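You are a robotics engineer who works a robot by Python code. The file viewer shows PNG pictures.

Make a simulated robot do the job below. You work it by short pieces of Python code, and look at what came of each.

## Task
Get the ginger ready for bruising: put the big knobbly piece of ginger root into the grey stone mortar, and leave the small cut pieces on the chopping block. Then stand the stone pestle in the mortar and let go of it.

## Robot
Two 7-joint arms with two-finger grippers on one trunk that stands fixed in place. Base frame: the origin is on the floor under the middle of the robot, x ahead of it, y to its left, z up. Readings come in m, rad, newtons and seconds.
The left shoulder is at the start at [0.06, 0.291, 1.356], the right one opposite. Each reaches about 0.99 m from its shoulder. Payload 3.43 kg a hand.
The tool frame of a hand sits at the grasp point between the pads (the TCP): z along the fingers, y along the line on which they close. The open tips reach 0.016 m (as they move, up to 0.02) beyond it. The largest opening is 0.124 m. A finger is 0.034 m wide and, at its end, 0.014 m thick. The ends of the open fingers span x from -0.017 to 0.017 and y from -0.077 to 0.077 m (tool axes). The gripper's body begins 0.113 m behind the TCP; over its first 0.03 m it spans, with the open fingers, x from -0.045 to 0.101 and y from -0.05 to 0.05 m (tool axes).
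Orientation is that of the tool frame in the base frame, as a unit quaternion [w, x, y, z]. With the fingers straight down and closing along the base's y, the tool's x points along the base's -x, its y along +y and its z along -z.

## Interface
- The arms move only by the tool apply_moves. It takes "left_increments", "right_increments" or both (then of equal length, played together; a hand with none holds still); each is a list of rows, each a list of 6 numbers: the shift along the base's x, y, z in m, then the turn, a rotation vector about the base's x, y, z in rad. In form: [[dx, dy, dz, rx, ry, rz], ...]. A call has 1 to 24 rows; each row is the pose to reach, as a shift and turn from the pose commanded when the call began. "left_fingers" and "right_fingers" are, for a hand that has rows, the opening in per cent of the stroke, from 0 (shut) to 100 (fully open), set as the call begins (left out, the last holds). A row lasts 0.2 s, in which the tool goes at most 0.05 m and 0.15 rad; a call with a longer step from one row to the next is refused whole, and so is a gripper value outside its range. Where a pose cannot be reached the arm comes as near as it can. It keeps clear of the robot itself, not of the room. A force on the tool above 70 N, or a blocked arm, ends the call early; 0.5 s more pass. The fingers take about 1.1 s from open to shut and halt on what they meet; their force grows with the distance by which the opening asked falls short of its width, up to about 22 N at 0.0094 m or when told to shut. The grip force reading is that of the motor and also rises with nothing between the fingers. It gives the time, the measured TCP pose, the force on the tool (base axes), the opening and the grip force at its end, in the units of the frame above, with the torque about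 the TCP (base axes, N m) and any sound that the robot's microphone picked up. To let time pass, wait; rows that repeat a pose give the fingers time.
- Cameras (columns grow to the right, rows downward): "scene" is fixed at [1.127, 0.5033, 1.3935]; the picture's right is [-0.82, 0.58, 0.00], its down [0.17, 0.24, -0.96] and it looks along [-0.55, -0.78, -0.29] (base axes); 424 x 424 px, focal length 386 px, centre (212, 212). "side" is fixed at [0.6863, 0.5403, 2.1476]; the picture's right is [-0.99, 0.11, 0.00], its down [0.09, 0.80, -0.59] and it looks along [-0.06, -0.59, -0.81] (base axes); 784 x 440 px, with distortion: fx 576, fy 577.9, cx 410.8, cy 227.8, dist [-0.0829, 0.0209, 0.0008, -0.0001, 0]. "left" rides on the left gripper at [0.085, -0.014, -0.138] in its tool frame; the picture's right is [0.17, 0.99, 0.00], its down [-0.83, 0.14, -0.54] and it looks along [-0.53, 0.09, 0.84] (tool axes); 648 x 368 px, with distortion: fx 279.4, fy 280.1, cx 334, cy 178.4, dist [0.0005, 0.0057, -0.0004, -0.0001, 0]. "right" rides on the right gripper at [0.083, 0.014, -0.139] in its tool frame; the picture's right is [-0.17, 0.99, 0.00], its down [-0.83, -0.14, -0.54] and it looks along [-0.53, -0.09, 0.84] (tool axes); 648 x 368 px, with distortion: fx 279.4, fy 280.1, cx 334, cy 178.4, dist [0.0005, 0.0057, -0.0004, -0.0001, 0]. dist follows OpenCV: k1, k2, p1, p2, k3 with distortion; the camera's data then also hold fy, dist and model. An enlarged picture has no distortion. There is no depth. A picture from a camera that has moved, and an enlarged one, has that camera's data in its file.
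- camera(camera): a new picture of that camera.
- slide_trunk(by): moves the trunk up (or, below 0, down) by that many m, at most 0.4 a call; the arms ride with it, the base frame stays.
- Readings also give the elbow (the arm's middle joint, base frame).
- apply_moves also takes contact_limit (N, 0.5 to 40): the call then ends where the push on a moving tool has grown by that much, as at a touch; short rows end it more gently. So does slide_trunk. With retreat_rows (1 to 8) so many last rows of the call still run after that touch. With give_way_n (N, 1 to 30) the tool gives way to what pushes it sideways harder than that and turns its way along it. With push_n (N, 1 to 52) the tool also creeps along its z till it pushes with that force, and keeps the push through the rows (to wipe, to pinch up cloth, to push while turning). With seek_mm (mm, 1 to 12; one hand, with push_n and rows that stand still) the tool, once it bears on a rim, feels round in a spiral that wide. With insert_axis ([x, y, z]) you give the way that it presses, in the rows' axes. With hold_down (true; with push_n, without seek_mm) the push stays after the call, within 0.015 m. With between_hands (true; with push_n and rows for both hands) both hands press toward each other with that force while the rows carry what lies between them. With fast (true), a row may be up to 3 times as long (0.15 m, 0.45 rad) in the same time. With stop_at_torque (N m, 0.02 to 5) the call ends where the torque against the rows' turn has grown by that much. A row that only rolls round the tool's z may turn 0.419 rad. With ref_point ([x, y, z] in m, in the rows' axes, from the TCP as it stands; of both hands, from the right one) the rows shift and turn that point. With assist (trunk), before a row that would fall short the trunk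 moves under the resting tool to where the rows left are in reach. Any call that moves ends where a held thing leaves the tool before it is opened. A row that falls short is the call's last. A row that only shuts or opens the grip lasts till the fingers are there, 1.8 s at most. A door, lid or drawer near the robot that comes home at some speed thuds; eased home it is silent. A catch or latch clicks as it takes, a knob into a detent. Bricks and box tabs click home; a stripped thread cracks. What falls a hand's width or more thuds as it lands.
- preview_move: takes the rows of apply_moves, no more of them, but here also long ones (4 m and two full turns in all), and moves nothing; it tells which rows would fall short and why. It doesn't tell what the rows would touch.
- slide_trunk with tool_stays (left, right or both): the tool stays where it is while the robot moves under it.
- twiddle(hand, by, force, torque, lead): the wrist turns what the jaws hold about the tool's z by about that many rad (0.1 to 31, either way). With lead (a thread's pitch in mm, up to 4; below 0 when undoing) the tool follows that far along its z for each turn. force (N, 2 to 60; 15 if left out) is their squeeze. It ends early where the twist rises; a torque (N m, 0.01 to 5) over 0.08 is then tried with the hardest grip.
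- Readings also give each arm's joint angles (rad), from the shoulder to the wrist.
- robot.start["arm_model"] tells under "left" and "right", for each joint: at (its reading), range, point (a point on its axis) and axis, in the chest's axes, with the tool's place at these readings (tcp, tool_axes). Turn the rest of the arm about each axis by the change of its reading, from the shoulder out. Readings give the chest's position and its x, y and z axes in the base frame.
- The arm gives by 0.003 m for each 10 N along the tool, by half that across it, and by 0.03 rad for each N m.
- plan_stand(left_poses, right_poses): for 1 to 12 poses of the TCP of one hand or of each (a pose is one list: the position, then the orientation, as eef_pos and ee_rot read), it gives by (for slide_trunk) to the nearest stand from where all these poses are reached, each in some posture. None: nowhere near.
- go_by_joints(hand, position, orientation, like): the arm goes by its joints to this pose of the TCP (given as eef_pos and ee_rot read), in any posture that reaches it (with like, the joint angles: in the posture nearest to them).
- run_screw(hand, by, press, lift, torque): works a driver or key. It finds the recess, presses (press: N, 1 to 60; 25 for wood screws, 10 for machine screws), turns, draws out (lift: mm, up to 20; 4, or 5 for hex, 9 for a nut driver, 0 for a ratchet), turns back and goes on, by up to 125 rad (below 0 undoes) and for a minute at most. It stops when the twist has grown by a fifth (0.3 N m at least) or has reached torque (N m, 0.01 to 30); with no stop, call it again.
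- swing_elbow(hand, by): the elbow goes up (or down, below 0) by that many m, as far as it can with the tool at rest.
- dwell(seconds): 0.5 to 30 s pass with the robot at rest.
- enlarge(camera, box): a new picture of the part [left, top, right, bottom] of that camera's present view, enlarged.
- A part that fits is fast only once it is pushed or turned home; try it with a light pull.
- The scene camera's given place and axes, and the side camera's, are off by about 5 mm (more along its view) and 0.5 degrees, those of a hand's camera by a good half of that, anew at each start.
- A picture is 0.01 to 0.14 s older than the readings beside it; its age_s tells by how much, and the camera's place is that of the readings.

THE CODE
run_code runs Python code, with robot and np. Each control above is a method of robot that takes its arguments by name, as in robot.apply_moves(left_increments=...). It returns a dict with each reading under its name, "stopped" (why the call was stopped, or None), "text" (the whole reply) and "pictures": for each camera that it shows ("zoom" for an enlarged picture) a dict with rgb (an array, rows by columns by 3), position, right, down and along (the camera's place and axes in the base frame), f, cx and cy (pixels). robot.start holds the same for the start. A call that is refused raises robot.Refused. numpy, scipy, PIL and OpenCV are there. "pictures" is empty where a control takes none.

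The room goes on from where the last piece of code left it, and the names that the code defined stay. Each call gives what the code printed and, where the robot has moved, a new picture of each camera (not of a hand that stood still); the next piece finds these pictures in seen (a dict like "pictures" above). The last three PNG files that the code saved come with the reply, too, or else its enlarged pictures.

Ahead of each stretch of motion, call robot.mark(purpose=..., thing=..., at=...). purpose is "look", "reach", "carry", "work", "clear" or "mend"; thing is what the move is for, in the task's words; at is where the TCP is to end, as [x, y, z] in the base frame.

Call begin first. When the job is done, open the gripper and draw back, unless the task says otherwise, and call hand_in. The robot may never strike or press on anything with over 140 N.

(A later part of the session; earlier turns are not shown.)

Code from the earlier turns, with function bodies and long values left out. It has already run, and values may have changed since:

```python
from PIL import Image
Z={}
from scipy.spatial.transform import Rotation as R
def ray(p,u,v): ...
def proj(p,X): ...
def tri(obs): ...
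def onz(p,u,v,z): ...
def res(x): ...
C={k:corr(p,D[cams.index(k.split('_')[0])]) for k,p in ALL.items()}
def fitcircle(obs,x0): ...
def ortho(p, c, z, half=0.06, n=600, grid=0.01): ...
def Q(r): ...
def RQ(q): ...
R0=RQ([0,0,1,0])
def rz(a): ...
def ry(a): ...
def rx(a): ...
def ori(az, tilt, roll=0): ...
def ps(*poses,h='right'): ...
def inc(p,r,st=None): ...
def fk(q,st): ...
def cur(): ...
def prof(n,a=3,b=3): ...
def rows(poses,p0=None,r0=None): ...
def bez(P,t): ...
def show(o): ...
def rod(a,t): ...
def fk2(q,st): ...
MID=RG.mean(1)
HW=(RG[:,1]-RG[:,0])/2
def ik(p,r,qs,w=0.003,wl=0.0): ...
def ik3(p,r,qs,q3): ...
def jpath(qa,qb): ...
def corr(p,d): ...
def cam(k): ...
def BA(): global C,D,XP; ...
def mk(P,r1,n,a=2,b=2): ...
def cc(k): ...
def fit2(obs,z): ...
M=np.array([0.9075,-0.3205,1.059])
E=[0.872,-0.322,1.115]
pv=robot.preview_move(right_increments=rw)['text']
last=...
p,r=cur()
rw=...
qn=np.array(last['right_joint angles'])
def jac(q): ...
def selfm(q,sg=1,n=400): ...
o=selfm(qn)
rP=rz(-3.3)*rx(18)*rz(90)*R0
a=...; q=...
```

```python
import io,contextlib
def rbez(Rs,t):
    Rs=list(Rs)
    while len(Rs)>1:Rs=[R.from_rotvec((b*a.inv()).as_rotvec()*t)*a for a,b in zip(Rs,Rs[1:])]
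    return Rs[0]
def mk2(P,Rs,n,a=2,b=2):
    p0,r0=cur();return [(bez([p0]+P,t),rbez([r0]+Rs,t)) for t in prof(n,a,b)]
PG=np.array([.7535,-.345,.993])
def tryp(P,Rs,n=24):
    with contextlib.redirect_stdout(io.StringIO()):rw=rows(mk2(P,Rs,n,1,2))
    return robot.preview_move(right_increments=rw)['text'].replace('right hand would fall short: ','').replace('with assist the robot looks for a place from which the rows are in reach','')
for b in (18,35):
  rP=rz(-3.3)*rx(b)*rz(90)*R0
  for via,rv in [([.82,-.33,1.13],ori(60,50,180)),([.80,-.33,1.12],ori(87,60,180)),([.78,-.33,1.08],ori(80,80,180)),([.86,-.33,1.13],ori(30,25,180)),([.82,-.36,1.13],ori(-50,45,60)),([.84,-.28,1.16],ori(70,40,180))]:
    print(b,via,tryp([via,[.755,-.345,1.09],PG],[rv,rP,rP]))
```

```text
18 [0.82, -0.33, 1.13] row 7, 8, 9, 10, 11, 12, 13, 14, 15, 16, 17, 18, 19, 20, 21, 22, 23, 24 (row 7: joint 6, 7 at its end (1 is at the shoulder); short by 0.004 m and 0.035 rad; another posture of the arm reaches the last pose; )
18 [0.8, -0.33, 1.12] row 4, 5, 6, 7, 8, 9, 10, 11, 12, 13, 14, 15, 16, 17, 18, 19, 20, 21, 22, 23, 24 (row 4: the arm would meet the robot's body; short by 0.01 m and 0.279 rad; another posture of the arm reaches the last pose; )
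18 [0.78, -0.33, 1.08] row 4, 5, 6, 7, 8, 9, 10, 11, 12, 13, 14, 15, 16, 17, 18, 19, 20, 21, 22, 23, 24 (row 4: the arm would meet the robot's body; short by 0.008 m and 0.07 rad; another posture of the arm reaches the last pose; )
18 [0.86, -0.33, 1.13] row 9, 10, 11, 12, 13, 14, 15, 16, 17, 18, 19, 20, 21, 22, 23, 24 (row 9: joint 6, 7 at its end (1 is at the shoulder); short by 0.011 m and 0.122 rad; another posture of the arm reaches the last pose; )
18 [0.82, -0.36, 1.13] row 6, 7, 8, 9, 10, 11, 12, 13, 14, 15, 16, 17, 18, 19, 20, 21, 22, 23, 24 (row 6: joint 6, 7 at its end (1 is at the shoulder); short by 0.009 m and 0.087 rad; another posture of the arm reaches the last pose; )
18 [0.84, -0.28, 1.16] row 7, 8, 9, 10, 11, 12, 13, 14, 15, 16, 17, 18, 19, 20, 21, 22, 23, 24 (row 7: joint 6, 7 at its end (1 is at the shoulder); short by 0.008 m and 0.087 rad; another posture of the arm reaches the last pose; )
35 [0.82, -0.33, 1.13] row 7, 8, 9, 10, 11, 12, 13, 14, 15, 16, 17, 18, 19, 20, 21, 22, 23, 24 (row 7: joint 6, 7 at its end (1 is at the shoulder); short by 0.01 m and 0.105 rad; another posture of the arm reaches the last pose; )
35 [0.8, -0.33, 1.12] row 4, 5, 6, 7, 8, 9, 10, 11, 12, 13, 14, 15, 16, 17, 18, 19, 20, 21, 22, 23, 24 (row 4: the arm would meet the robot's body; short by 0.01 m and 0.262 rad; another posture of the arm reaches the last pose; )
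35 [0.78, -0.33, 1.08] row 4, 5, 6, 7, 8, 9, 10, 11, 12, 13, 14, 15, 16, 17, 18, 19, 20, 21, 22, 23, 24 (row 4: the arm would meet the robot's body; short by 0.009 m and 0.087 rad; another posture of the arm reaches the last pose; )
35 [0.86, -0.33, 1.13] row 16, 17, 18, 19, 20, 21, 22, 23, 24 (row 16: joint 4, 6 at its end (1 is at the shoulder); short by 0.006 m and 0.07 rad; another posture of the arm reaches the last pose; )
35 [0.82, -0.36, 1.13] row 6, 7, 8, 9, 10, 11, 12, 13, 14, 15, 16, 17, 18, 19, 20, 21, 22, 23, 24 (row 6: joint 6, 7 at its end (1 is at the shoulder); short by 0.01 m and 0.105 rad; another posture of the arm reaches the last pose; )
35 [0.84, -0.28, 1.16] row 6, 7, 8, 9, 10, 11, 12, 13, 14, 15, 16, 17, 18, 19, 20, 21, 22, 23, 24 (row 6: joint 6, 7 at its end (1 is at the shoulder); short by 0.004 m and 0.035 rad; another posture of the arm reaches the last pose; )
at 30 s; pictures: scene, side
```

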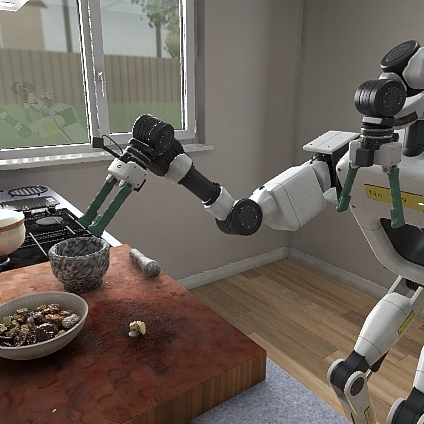

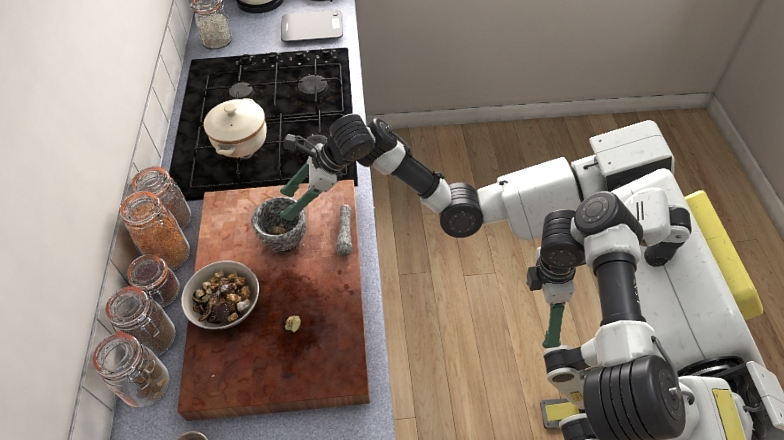

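```python
rP=rz(-3.3)*rx(18)*rz(90)*R0
res_=[]
for pp in ([.82,-.33,1.12],[.80,-.33,1.08],[.82,-.28,1.12],[.85,-.33,1.12]):
  for tl in (30,40,50):
    rr=ry(-tl)*rP;q=np.array([2.6,0.6,-1.9,1.0,-1.2,0.4,0.5])
    for q3 in (-1.9,-1.6,-1.3,-1.0,-.7):
        q,e=ik3(np.array(pp),rr,q,q3)
        if e<.002:print(pp,tl,q.round(2),jpath(qn,q))
```

```text
[0.82, -0.33, 1.12] 30 [ 2.72  0.62 -1.9   1.11 -1.1   0.41  0.61] (np.float64(0.297), np.float64(1.113))
[0.82, -0.33, 1.12] 30 [ 2.59  0.63 -1.6   1.03 -1.29  0.25  0.48] (np.float64(0.246), np.float64(1.113))
[0.82, -0.33, 1.12] 30 [ 2.47  0.6  -1.3   0.95 -1.45  0.06  0.37] (np.float64(0.199), np.float64(1.113))
[0.82, -0.33, 1.12] 40 [ 2.73  0.77 -1.9   1.37 -0.92  0.22  0.69] (np.float64(0.315), np.float64(1.113))
[0.82, -0.33, 1.12] 40 [ 2.57  0.78 -1.6   1.33 -1.1   0.11  0.58] (np.float64(0.266), np.float64(1.113))
[0.82, -0.33, 1.12] 40 [ 2.41  0.76 -1.3   1.28 -1.26 -0.03  0.48] (np.float64(0.219), np.float64(1.113))
[0.82, -0.33, 1.12] 40 [ 2.27  0.71 -1.    1.23 -1.41 -0.18  0.39] (np.float64(0.174), np.float64(1.113))
[0.82, -0.33, 1.12] 50 [ 2.7   0.87 -1.9   1.55 -0.76  0.03  0.69] (np.float64(0.322), np.float64(1.113))
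[0.82, -0.33, 1.12] 50 [ 2.52  0.89 -1.6   1.53 -0.91 -0.05  0.59] (np.float64(0.276), np.float64(1.113))
[0.82, -0.33, 1.12] 50 [ 2.34  0.88 -1.3   1.5  -1.06 -0.14  0.5 ] (np.float64(0.231), np.float64(1.113))
[0.82, -0.33, 1.12] 50 [ 2.18  0.83 -1.    1.47 -1.21 -0.25  0.41] (np.float64(0.186), np.float64(1.113))
[0.82, -0.33, 1.12] 50 [ 2.03  0.74 -0.7   1.43 -1.36 -0.38  0.33] (np.float64(0.144), np.float64(1.113))
[0.8, -0.33, 1.08] 30 [ 2.69  0.72 -1.9   1.29 -1.04  0.32  0.69] (np.float64(0.298), np.float64(1.08))
[0.8, -0.33, 1.08] 30 [ 2.54  0.73 -1.6   1.24 -1.22  0.19  0.57] (np.float64(0.247), np.float64(1.08))
[0.8, -0.33, 1.08] 30 [ 2.39  0.71 -1.3   1.18 -1.39  0.03  0.48] (np.float64(0.198), np.float64(1.08))
[0.8, -0.33, 1.08] 40 [ 2.68  0.84 -1.9   1.51 -0.88  0.13  0.72] (np.float64(0.309), np.float64(1.08))
[0.8, -0.33, 1.08] 40 [ 2.51  0.86 -1.6   1.48 -1.04  0.04  0.63] (np.float64(0.261), np.float64(1.08))
[0.8, -0.33, 1.08] 40 [ 2.34  0.84 -1.3   1.44 -1.2  -0.06  0.54] (np.float64(0.213), np.float64(1.08))
[0.8, -0.33, 1.08] 40 [ 2.18  0.79 -1.    1.41 -1.35 -0.19  0.46] (np.float64(0.168), np.float64(1.08))
[0.8, -0.33, 1.08] 50 [ 2.65  0.94 -1.9   1.67 -0.72 -0.06  0.69] (np.float64(0.311), np.float64(1.08))
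[0.8, -0.33, 1.08] 50 [ 2.46  0.96 -1.6   1.65 -0.86 -0.12  0.61] (np.float64(0.266), np.float64(1.08))
[0.8, -0.33, 1.08] 50 [ 2.27  0.95 -1.3   1.63 -1.   -0.19  0.53] (np.float64(0.22), np.float64(1.08))
[0.8, -0.33, 1.08] 50 [ 2.08  0.9  -1.    1.61 -1.14 -0.27  0.45] (np.float64(0.176), np.float64(1.08))
[0.8, -0.33, 1.08] 50 [ 1.92  0.81 -0.7   1.58 -1.3  -0.39  0.37] (np.float64(0.135), np.float64(1.08))
[0.82, -0.28, 1.12] 30 [ 2.72  0.57 -1.9   1.16 -1.07  0.38  0.72] (np.float64(0.297), np.float64(1.113))
[0.82, -0.28, 1.12] 30 [ 2.59  0.57 -1.6   1.09 -1.27  0.22  0.59] (np.float64(0.249), np.float64(1.113))
[0.82, -0.28, 1.12] 30 [ 2.46  0.55 -1.3   1.02 -1.43  0.03  0.48] (np.float64(0.207), np.float64(1.113))
[0.82, -0.28, 1.12] 40 [ 2.73  0.7  -1.9   1.41 -0.9   0.17  0.79] (np.float64(0.312), np.float64(1.113))
[0.82, -0.28, 1.12] 40 [ 2.57  0.71 -1.6   1.37 -1.09  0.06  0.68] (np.float64(0.266), np.float64(1.113))
[0.82, -0.28, 1.12] 40 [ 2.41  0.7  -1.3   1.33 -1.25 -0.08  0.58] (np.float64(0.223), np.float64(1.113))
[0.82, -0.28, 1.12] 40 [ 2.26  0.64 -1.    1.28 -1.41 -0.24  0.49] (np.float64(0.181), np.float64(1.113))
[0.82, -0.28, 1.12] 50 [ 2.7   0.8  -1.9   1.59 -0.76 -0.04  0.78] (np.float64(0.317), np.float64(1.113))
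[0.82, -0.28, 1.12] 50 [ 2.52  0.82 -1.6   1.56 -0.92 -0.11  0.68] (np.float64(0.274), np.float64(1.113))
[0.82, -0.28, 1.12] 50 [ 2.34  0.8  -1.3   1.54 -1.07 -0.21  0.59] (np.float64(0.232), np.float64(1.113))
[0.82, -0.28, 1.12] 50 [ 2.18  0.75 -1.    1.51 -1.23 -0.32  0.5 ] (np.float64(0.189), np.float64(1.113))
[0.82, -0.28, 1.12] 50 [ 2.03  0.66 -0.7   1.47 -1.39 -0.46  0.41] (np.float64(0.146), np.float64(1.113))
[0.85, -0.33, 1.12] 30 [ 2.67  0.52 -1.9   0.89 -1.12  0.47  0.51] (np.float64(0.278), np.float64(1.113))
[0.85, -0.33, 1.12] 30 [ 2.57  0.51 -1.6   0.77 -1.31  0.28  0.34] (np.float64(0.228), np.float64(1.113))
[0.85, -0.33, 1.12] 30 [ 2.48  0.48 -1.3   0.66 -1.45  0.06  0.2 ] (np.float64(0.184), np.float64(1.113))
[0.85, -0.33, 1.12] 40 [ 2.69  0.69 -1.9   1.22 -0.91  0.27  0.64] (np.float64(0.298), np.float64(1.113))
[0.85, -0.33, 1.12] 40 [ 2.55  0.7  -1.6   1.16 -1.09  0.14  0.5 ] (np.float64(0.249), np.float64(1.113))
[0.85, -0.33, 1.12] 40 [ 2.41  0.68 -1.3   1.11 -1.24 -0.01  0.38] (np.float64(0.203), np.float64(1.113))
[0.85, -0.33, 1.12] 40 [ 2.29  0.64 -1.    1.05 -1.38 -0.19  0.28] (np.float64(0.16), np.float64(1.113))
[0.85, -0.33, 1.12] 50 [ 2.67  0.81 -1.9   1.42 -0.74  0.07  0.65] (np.float64(0.306), np.float64(1.113))
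[0.85, -0.33, 1.12] 50 [ 2.5   0.83 -1.6   1.4  -0.9  -0.01  0.53] (np.float64(0.26), np.float64(1.113))
[0.85, -0.33, 1.12] 50 [ 2.34  0.81 -1.3   1.36 -1.04 -0.12  0.43] (np.float64(0.215), np.float64(1.113))
[0.85, -0.33, 1.12] 50 [ 2.18  0.76 -1.    1.33 -1.18 -0.24  0.32] (np.float64(0.172), np.float64(1.113))
[0.85, -0.33, 1.12] 50 [ 2.05  0.68 -0.7   1.29 -1.33 -0.4   0.22] (np.float64(0.131), np.float64(1.113))
at 30 s; pictures: none, as the robot has not moved
```

```python
pp=np.array([.81,-.335,1.115]);rr=ry(-45)*rP
q,e=ik3(pp,rr,np.array([2.17,0.78,-0.95,1.42,-1.32,-0.24,0.42]),-0.98);print(q,e,jpath(qn,q))
robot.mark(purpose='reach',thing='stone pestle',at=list(map(float,pp)))
try:
    last=robot.go_by_joints(hand='right',position=list(map(float,pp)),orientation=list(map(float,Q(rr))),like=list(map(float,q)));show(last)
    print(tryp([[.76,-.345,1.09],[.754,-.345,1.05],PG],[rP,rP],14))
except robot.Refused as ex:print('refused',ex)
```

```text
[ 2.1995  0.8032 -0.98    1.4123 -1.3161 -0.2132  0.4302] 1.5962769414429414e-05 (np.float64(0.181), np.float64(1.113))
{'stopped': None, 'time_s': 35.2, 'right_eef_pos': [0.8095, -0.3346, 1.1149], 'right_ee_rot': [-0.381, 0.668, -0.62, 0.16], 'right_wrist_force': [-0.1, 0.2, 0.2], 'right_torque': [-0.02, -0.01, -0.04], 'right_opening': 0.0541, 'right_gripper_force': 0.1, 'right_joint angles': [2.192, 0.801, -0.965, 1.41, -1.323, -0.216, 0.424], 'right_elbow': [0.3864, -0.5479, 1.1757], 'chest position': [0.0844, -0.0, 1.1679]}
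[]
every row is in reach
at 35 s; pictures: scene, right, side
```

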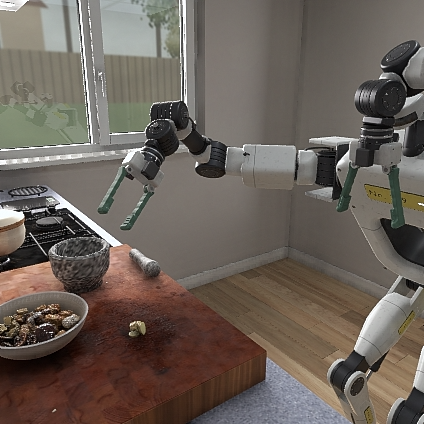

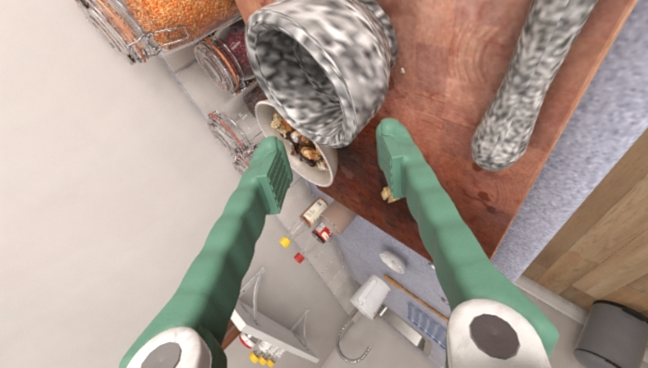

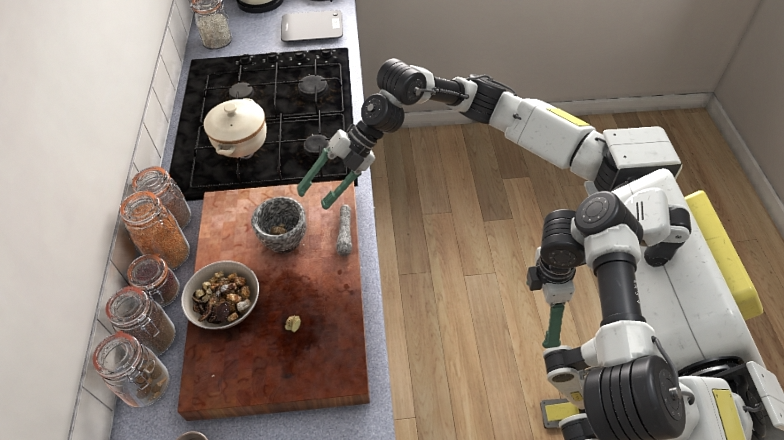

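```python
robot.mark(purpose='reach',thing='stone pestle',at=list(map(float,PG)))
rw=rows(mk2([[.77,-.343,1.10],[.754,-.345,1.06],[.754,-.345,1.028]],[ry(-15)*rP,rP],12,2,1))
pv=robot.preview_move(right_increments=rw+[inc(PG-[0,0,.003],rP)])['text'];print(pv)
if 'short' not in pv:
    last=robot.apply_moves(right_increments=rw);show(last)
    Z['r10_p']=robot.enlarge(camera='right',box=[150,30,520,290])['pictures']['zoom']
    C['r10_p']=cc('r10_p')
    Image.fromarray(Z['r10_p']['rgb']).save('a.png')
    Image.fromarray(ortho(C['r10_p'],[.755,-.32],.986,half=.09)).save('o.png')
```

```text
rows 12 max step 0.0114 0.0927
every row is in reach
{'stopped': None, 'time_s': 37.9, 'right_eef_pos': [0.7548, -0.3451, 1.0289], 'right_ee_rot': [0.114, -0.679, 0.717, 0.107], 'right_wrist_force': [0.3, 0.5, 0.3], 'right_torque': [-0.04, 0.02, -0.02], 'right_opening': 0.0541, 'right_gripper_force': 0.1, 'right_joint angles': [2.623, 0.253, -2.515, 0.576, -1.37, 1.21, 0.326], 'right_elbow': [0.4521, -0.3706, 1.2949], "right joints allow a turn about the tool's z of": [2.793, -3.665], 'chest position': [0.0848, 0.0001, 1.1679]}
["right joints allow a turn about the tool's z of: [2.793, -3.665]"]
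at 38 s; pictures: scene, right, side, a.png, o.png
```

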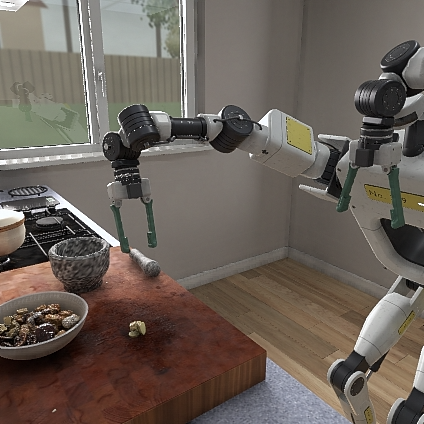

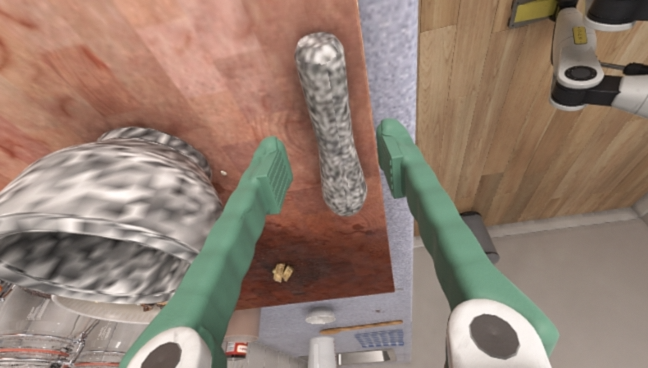

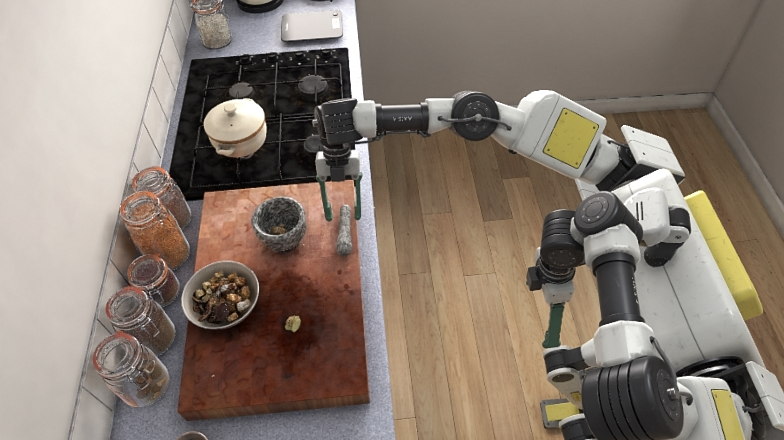

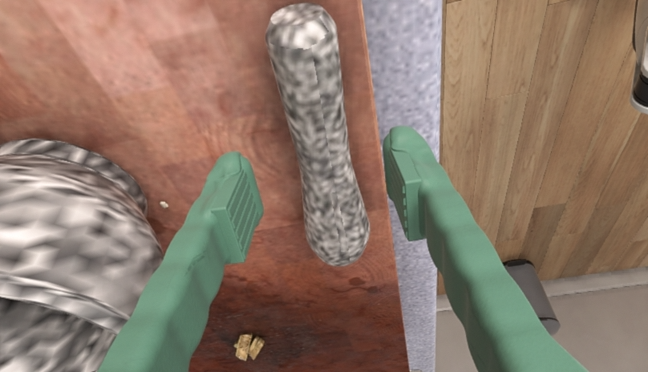

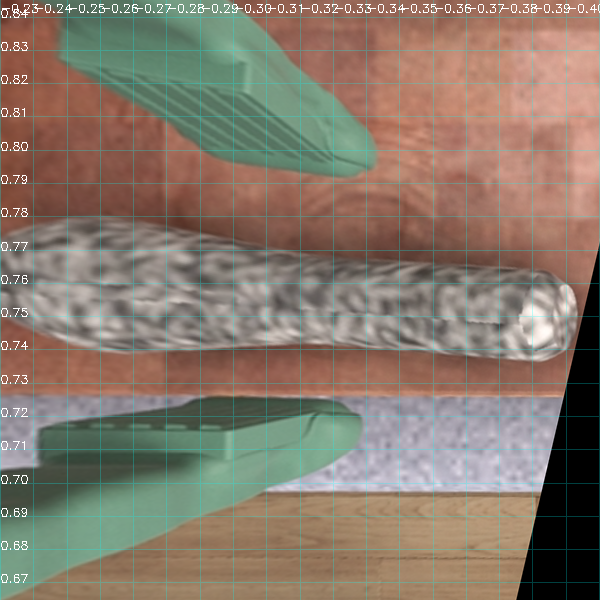

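```python
d=np.array([-0.0007,0.001,0.991-1.028])
last=robot.apply_moves(right_increments=[list(d*t)+[0,0,0] for t in (.25,.5,.75,.9,1)],contact_limit=3);show(last)
if last['stopped'] is None:
    last=robot.apply_moves(right_increments=[[0]*6],right_fingers=0);show(last)
Z['r11_p']=robot.enlarge(camera='right',box=[190,30,480,230])['pictures']['zoom']
Z['scene_p11']=robot.enlarge(camera='scene',box=[105,220,185,300])['pictures']['zoom']
Z['side_p11']=robot.enlarge(camera='side',box=[305,185,385,265])['pictures']['zoom']
```

```text
{'stopped': None, 'time_s': 39.9, 'right_eef_pos': [0.753, -0.344, 0.9906], 'right_ee_rot': [0.113, -0.68, 0.716, 0.107], 'right_wrist_force': [0.1, 0.4, 1.0], 'right_torque': [0.01, -0.03, 0.0], 'right_opening': 0.0541, 'right_gripper_force': 0.1, 'right_joint angles': [2.604, 0.358, -2.346, 0.745, -1.272, 1.0, 0.468], 'right_elbow': [0.4445, -0.4054, 1.2879], "right joints allow a turn about the tool's z of": [2.618, -3.84], 'chest position': [0.0829, 0.0001, 1.1696]}
["right joints allow a turn about the tool's z of: [2.618, -3.84]"]
{'stopped': None, 'time_s': 41.1, 'right_eef_pos': [0.753, -0.3438, 0.9906], 'right_ee_rot': [0.115, -0.678, 0.719, 0.106], 'right_wrist_force': [-0.9, 0.8, 0.4], 'right_mean force': [0.24, 0.01, 0.2], 'right_torque': [0.02, -0.01, 0.04], 'right_opening': 0.0262, 'right_gripper_force': 21.8, 'right_joint angles': [2.604, 0.365, -2.332, 0.752, -1.276, 0.986, 0.475], 'right_elbow': [0.4473, -0.4071, 1.286], "right joints allow a turn about the tool's z of": [2.618, -3.84], 'chest position': [0.0831, -0.0, 1.1695]}
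["right joints allow a turn about the tool's z of: [2.618, -3.84]"]
at 41 s; pictures: scene, right, side, 284_zoom.png, 285_zoom.png, 286_zoom.png
```

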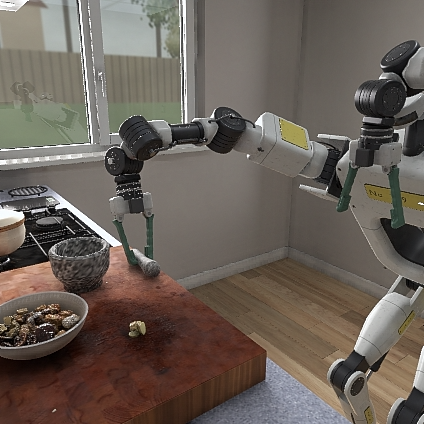

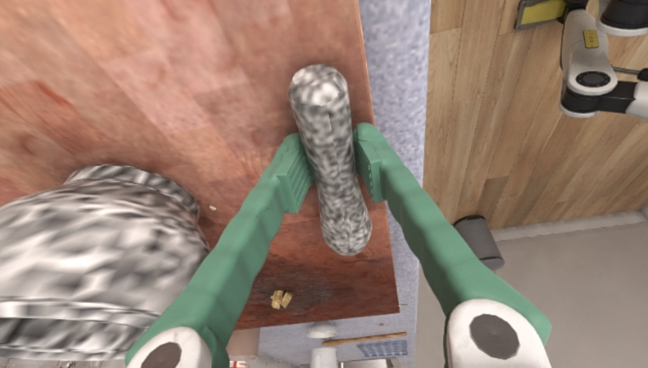

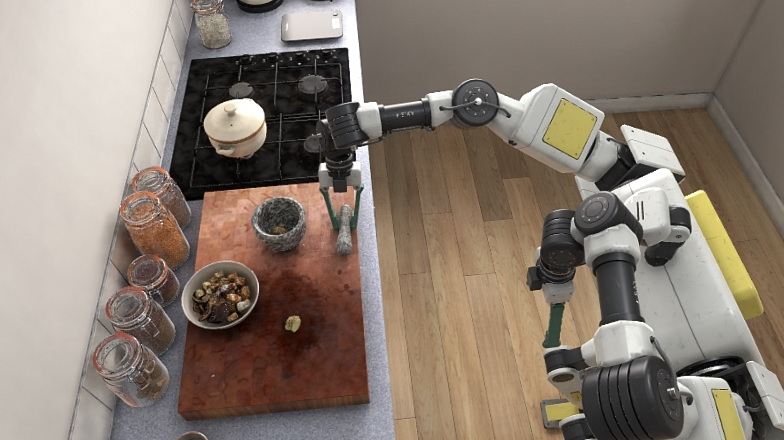

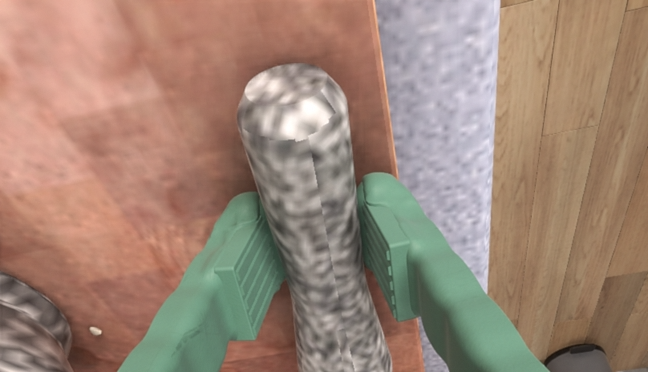

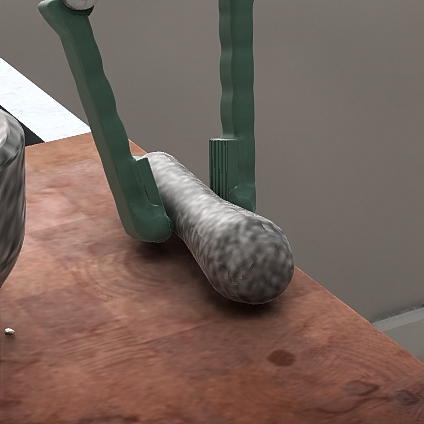

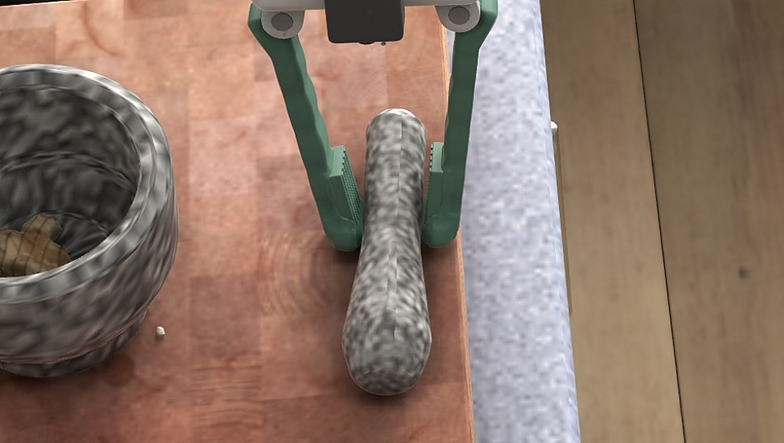

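```python
p,r=cur()
head_t=r.inv().apply(np.array([0.7585,-0.266,0.989])-p);ax_t=r.inv().apply(np.array([0.06,0.997,0.048]));print(head_t,ax_t)
HP=np.array([0.887,-0.331,1.021]);rF=ori(22,84,180);PF=HP-rF.apply(head_t);print(PF,rF.apply(ax_t))
p1=p+[0,0,.05];r1=ori(84,25,180)
l1=mk([p+[0,0,.03],p1],r1,6,3,0)
l2=[(bez([p1,p1+[0,0,.12],[.81,-.34,1.19],PF+[0,0,.075]],t),ori(84+(22-84)*t,25+(84-25)*t,180)) for t in prof(17,1,3)]
pv=robot.preview_move(right_increments=rows(l1+l2+[(PF,rF)]))['text'];print(pv)
for a,b in l2[::2]:h=a+b.apply(head_t);print(h,np.linalg.norm(h[:2]-M[:2]).round(3))
if 'short' not in pv:
    robot.mark(purpose='carry',thing='stone pestle',at=list(map(float,PF)))
    last=robot.apply_moves(right_increments=rows(l1));show(last)
    Z['r12_p']=robot.enlarge(camera='right',box=[190,30,480,230])['pictures']['zoom']
```

```text
[-0.0737 -0.0009  0.0256] [-0.9648 -0.001   0.2627]
[ 0.8709 -0.3385  1.097 ] [ 0.1484  0.0611 -0.987 ]
rows 24 max step 0.075 0.6884
every row is in reach
[ 0.7447 -0.3972  0.9961] 0.18
[ 0.7438 -0.3873  1.0301] 0.177
[ 0.7508 -0.376   1.0565] 0.166
[ 0.7654 -0.3644  1.0759] 0.149
[ 0.7866 -0.3533  1.089 ] 0.125
[ 0.8133 -0.3436  1.0965] 0.097
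[ 0.8444 -0.3362  1.099 ] 0.065
[ 0.8739 -0.3321  1.0975] 0.036
[ 0.887 -0.331  1.096] 0.023
rows 6 max step 0.0114 0.6884
Traceback (most recent call last):
  File "code35", line 12, in <module>
    last=robot.apply_moves(right_increments=rows(l1));show(last)
Refused: row 1 steps farther than a row can; nothing moved
at 41 s; pictures: scene, side
```

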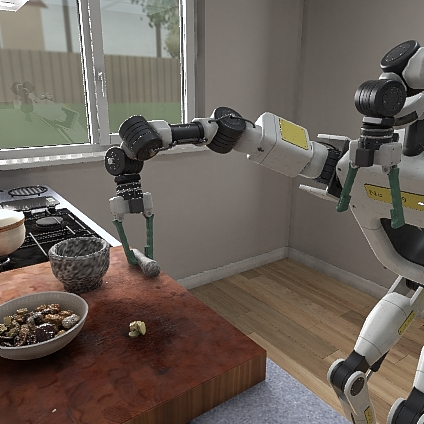

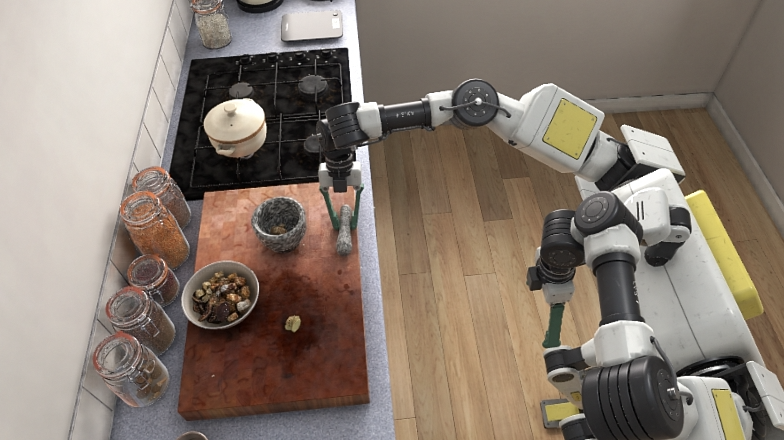

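```python
p,r=cur();print((r*ori(-93.3,-18,180).inv()).magnitude())
rF=ori(25,89,180);PF=HP-rF.apply(head_t);print(PF,rF.apply(ax_t))
p1=p+[-.008,0,.045];r1=ori(-90,-16,180)
l1=mk([p+[0,0,.03],p1],r1,6,3,0)
def carry(n,p1=p1):
    return [(bez([p1,[.715,-.345,1.11],[.77,-.34,1.20],PF+[0,0,.078]],t),ry(-12*np.sin(np.pi*t)*(1-t)*2)*ori(-90+115*t,-16+105*t,180)) for t in prof(n,2,3)]
l2=carry(17)
pv=robot.preview_move(right_increments=rows(l1+l2+[(PF,rF)]))['text'];print(pv)
for a,b in l2[::2]:h=a+b.apply(head_t);print(h,np.linalg.norm(h[:2]-M[:2]).round(3),b.apply([0,1,0])[2].round(2),a-b.apply([0,0,.245]))
if 'short' not in pv:
    robot.mark(purpose='carry',thing='stone pestle',at=list(map(float,PF)))
    last=robot.apply_moves(right_increments=rows(l1));show(last)
    Z['r12_p']=robot.enlarge(camera='right',box=[190,30,480,230])['pictures']['zoom']
```

```text
0.00388154183855113
[ 0.8653 -0.3421  1.0951] [ 0.2224  0.1049 -0.9693]
rows 24 max step 0.078 0.2079
every row is in reach
[ 0.7406 -0.2663  1.0331] 0.175 -0.03 [ 0.7387 -0.4014  1.2789]
[ 0.7216 -0.2722  1.0406] 0.192 -0.15 [ 0.7021 -0.3502  1.3093]
[ 0.7151 -0.287   1.0498] 0.195 -0.19 [ 0.6558 -0.2969  1.3237]
[ 0.7237 -0.3063  1.0623] 0.184 -0.16 [ 0.6162 -0.2669  1.3184]
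[ 0.7453 -0.3247  1.0775] 0.162 -0.08 [ 0.5879 -0.2692  1.3029]
[ 0.7789 -0.3373  1.0912] 0.13 -0.02 [ 0.5756 -0.3039  1.2815]
[ 0.8228 -0.3407  1.0993] 0.087 0.0 [ 0.5865 -0.3624  1.2488]
[ 0.8671 -0.3354  1.1003] 0.043 0.0 [ 0.6207 -0.4213  1.203 ]
[ 0.887 -0.331  1.099] 0.023 0.0 [ 0.6433 -0.4456  1.1774]
rows 6 max step 0.0105 0.0153
{'stopped': 'stopped in row 6 (right hand): the held thing left the tool; the commanded pose is now the measured one', 'time_s': 43.0, 'right_eef_pos': [0.7458, -0.3455, 1.0362], 'right_ee_rot': [-0.097, 0.701, -0.7, -0.1], 'right_wrist_force': [-0.4, 0.7, 0.0], 'right_torque': [-0.01, -0.02, 0.01], 'right_opening': 0.0, 'right_gripper_force': 18.8, 'right_joint angles': [2.686, 0.269, -2.55, 0.707, -1.274, 1.194, 0.4], 'right_elbow': [0.4444, -0.3765, 1.316], "right joints allow a turn about the tool's z of": [2.793, -3.491], 'chest position': [0.083, -0.0001, 1.1695]}
["right joints allow a turn about the tool's z of: [2.793, -3.491]", 'stopped in row 6 (right hand): the held thing left the tool; the commanded pose is now the measured one']
at 43 s; pictures: scene, right, side, 293_zoom.png
```

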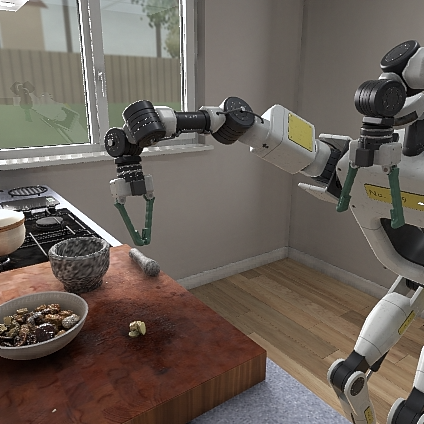

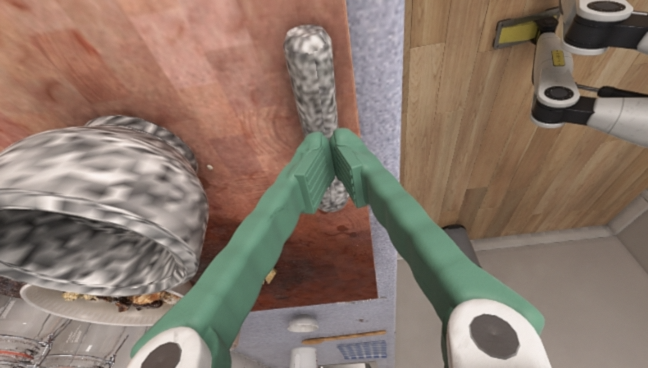

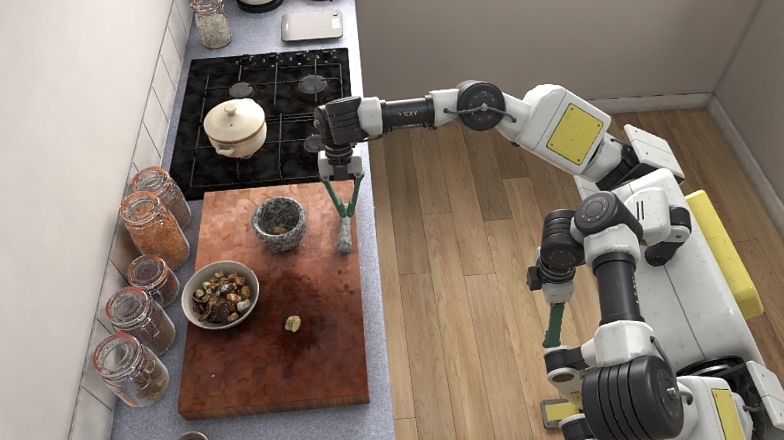

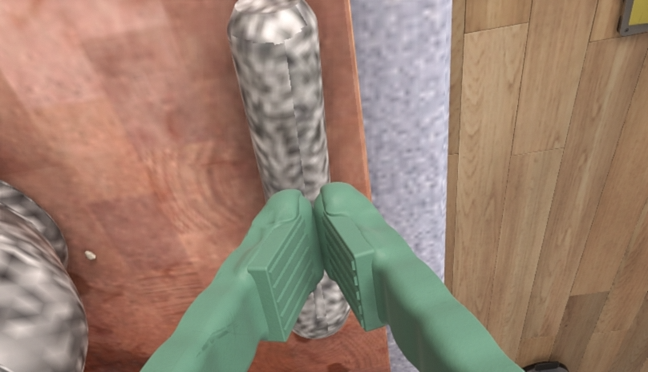

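```python
Z['r12']=seen['right']
Z['scene_p12']=robot.enlarge(camera='scene',box=[105,220,185,300])['pictures']['zoom']
Z['side_p12']=robot.enlarge(camera='side',box=[305,185,385,265])['pictures']['zoom']
Z['left_p12']=robot.enlarge(camera='left',box=[0,235,150,330])['pictures']['zoom']
for k in Z:C[k]=cc(k)
print('crumb',tri([(C['r12_p'],90,256),(C['r11_p'],95,331),(C['r10_p'],164,205),(C['r2_c'],229,52.5),(C['right_p2'],407,320)]))
print('crumb raw',tri([(Z['r12_p'],90,256),(Z['r11_p'],95,331),(Z['r10_p'],164,205),(Z['r2_c'],229,52.5),(Z['right_p2'],407,320)]))
print('thin end ring',tri([(C['r11_p'],294,113),(C['r10_p'],302,38),(C['r9_p'],513,193),(C['right_p2'],105,185)]))
a=np.hstack([Z['scene_p11']['rgb'],Z['scene_p12']['rgb']]);Image.fromarray(a).resize((1696,848),Image.LANCZOS).save('a.png')
Image.fromarray(np.hstack([Z['side_p11']['rgb'][:,200:560],Z['side_p12']['rgb'][:,200:560]])).resize((1440,886),Image.LANCZOS).save('b.png')
Image.fromarray(Z['left_p12']['rgb']).save('c.png')
```

```text
crumb (array([ 0.8619, -0.2989,  0.9705]), array([0.0009, 0.0007, 0.0007, 0.001 , 0.0015]))
crumb raw (array([ 0.8632, -0.301 ,  0.9686]), array([0.0011, 0.0006, 0.001 , 0.0012, 0.0012]))
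thin end ring (array([ 0.7503, -0.39  ,  0.9853]), array([0.001 , 0.0002, 0.0009, 0.0008]))
at 43 s; pictures: a.png, b.png, c.png
```

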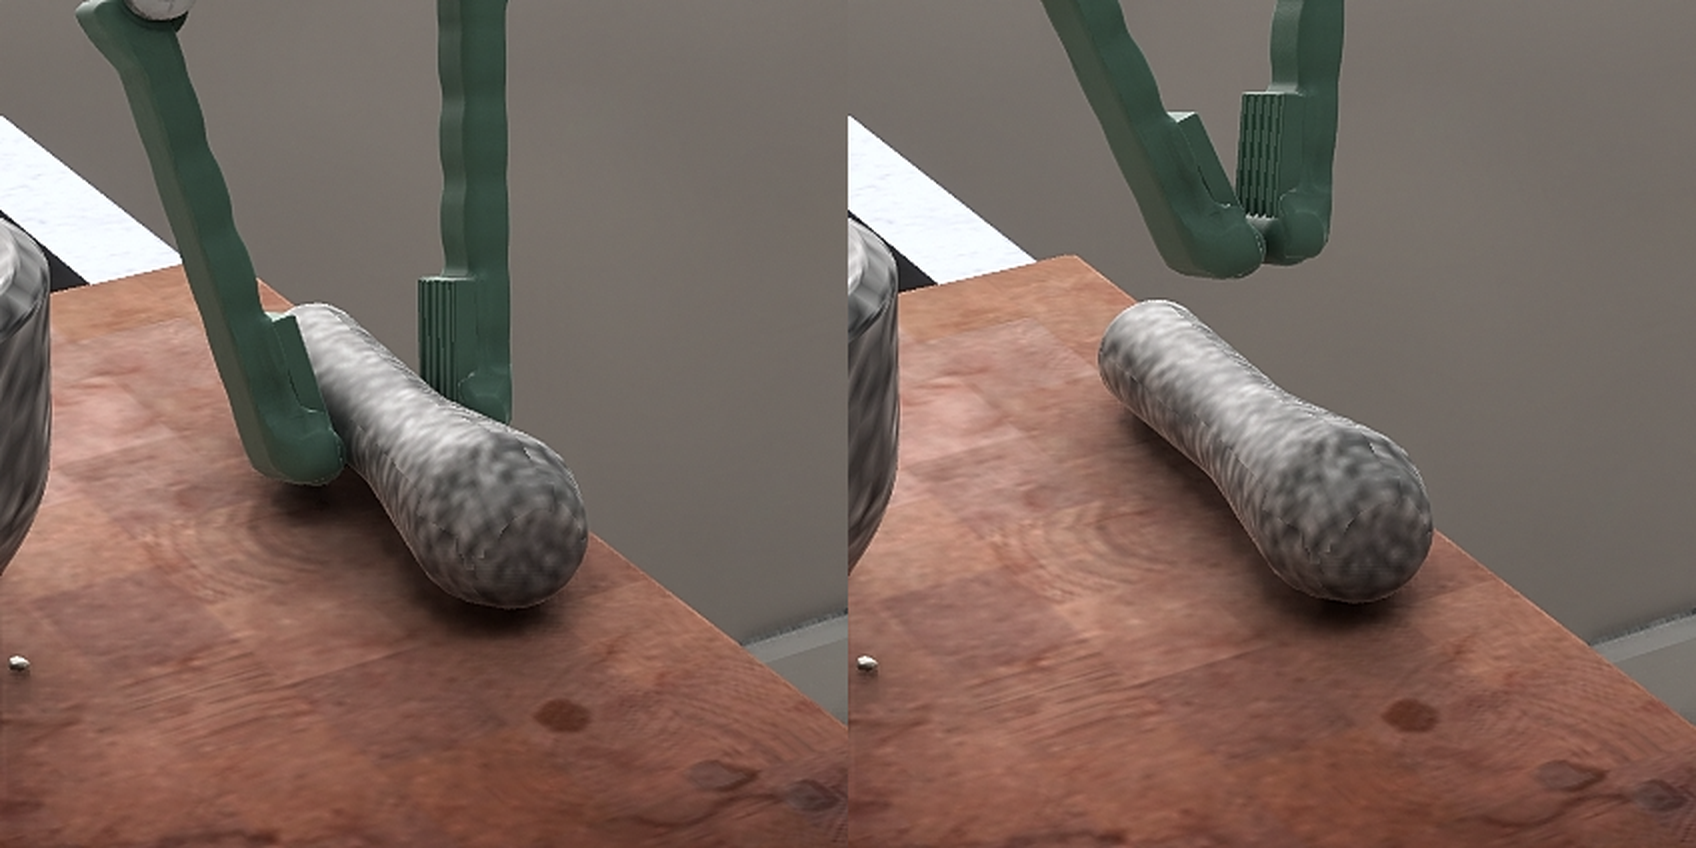

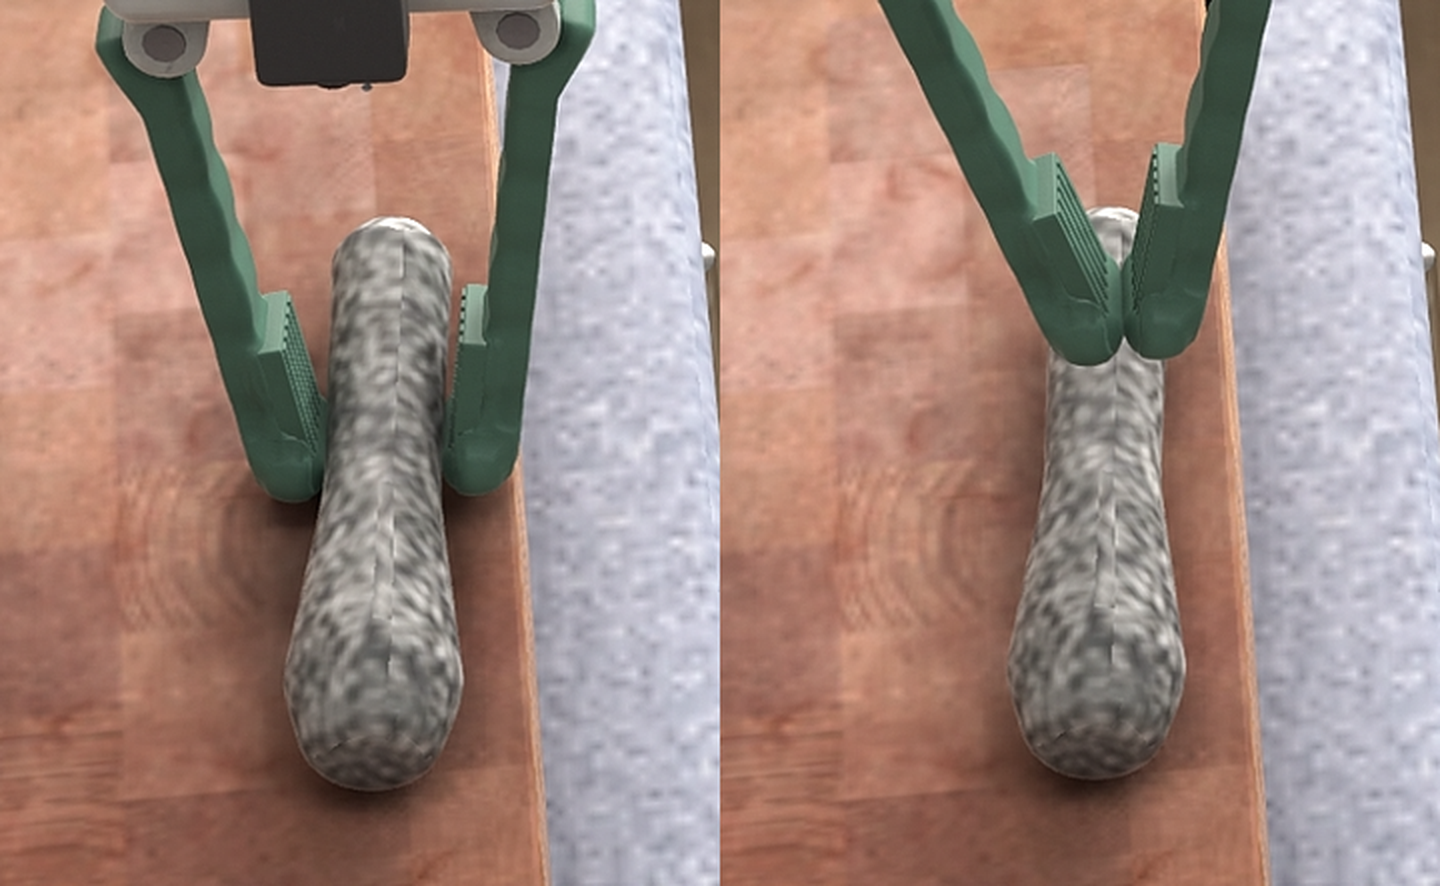

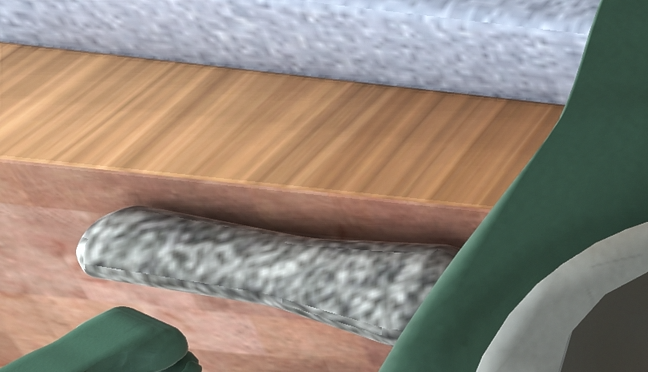

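```python
Image.fromarray(ortho(C['r12_p'],[.755,-.32],.985,half=.09)).save('o.png')
print(onz(C['r12_p'],262,170,.985),onz(C['r12_p'],329,165,.985))
p,r=cur();rP2=rz(-3.3)*rx(9)*rz(90)*R0;PG2=np.array([0.7542,-0.328,0.9835])
path=mk([[.753,-.331,1.034],[.7542,-.328,1.02]],rP2,5,1,0)+[(np.array([.7542,-.328,z]),rP2) for z in (1.01,1.0,.994,.991,.989,.9875,.986,.9847,.9835)]
rw=rows(path);pv=robot.preview_move(right_increments=rw)['text'];print(pv)
if 'short' not in pv:
    robot.mark(purpose='mend',thing='stone pestle',at=[0.7542,-0.328,0.987])
    last=robot.apply_moves(right_increments=rw,right_fingers=44,contact_limit=3);show(last)
    Z['r13_p']=robot.enlarge(camera='right',box=[190,30,480,230])['pictures']['zoom']
    Z['scene_p13']=robot.enlarge(camera='scene',box=[105,220,185,300])['pictures']['zoom']
    Z['left_p13']=robot.enlarge(camera='left',box=[0,235,150,330])['pictures']['zoom']
    Image.fromarray(Z['scene_p13']['rgb']).resize((848,848),Image.LANCZOS).save('a.png');Image.fromarray(Z['left_p13']['rgb']).save('b.png')
```

```text
[ 0.7657 -0.3437  0.985 ] [ 0.7403 -0.341   0.985 ]
rows 14 max step 0.01 0.0302
every row is in reach
{'stopped': "stopped in row 12 (right hand): the force on the tool changed by as much as was asked; the commanded pose now lies on the row's line, as far along as the tool got", 'time_s': 46.5, 'right_eef_pos': [0.7551, -0.3268, 0.9905], 'right_ee_rot': [0.059, -0.685, 0.724, 0.055], 'right_wrist_force': [0.3, 0.5, 0.6], 'right_torque': [0.03, 0.04, 0.01], 'right_opening': 0.0544, 'right_gripper_force': 0.0, 'right_joint angles': [2.644, 0.276, -2.416, 0.815, -1.246, 0.934, 0.579], 'right_elbow': [0.447, -0.3763, 1.3], "right joints allow a turn about the tool's z of": [2.618, -3.665], 'chest position': [0.083, -0.0, 1.1692]}
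["right joints allow a turn about the tool's z of: [2.618, -3.665]", "stopped in row 12 (right hand): the force on the tool changed by as much as was asked; the commanded pose now lies on the row's line, as far along as the tool got"]
at 46 s; pictures: scene, right, side, o.png, a.png, b.png
```

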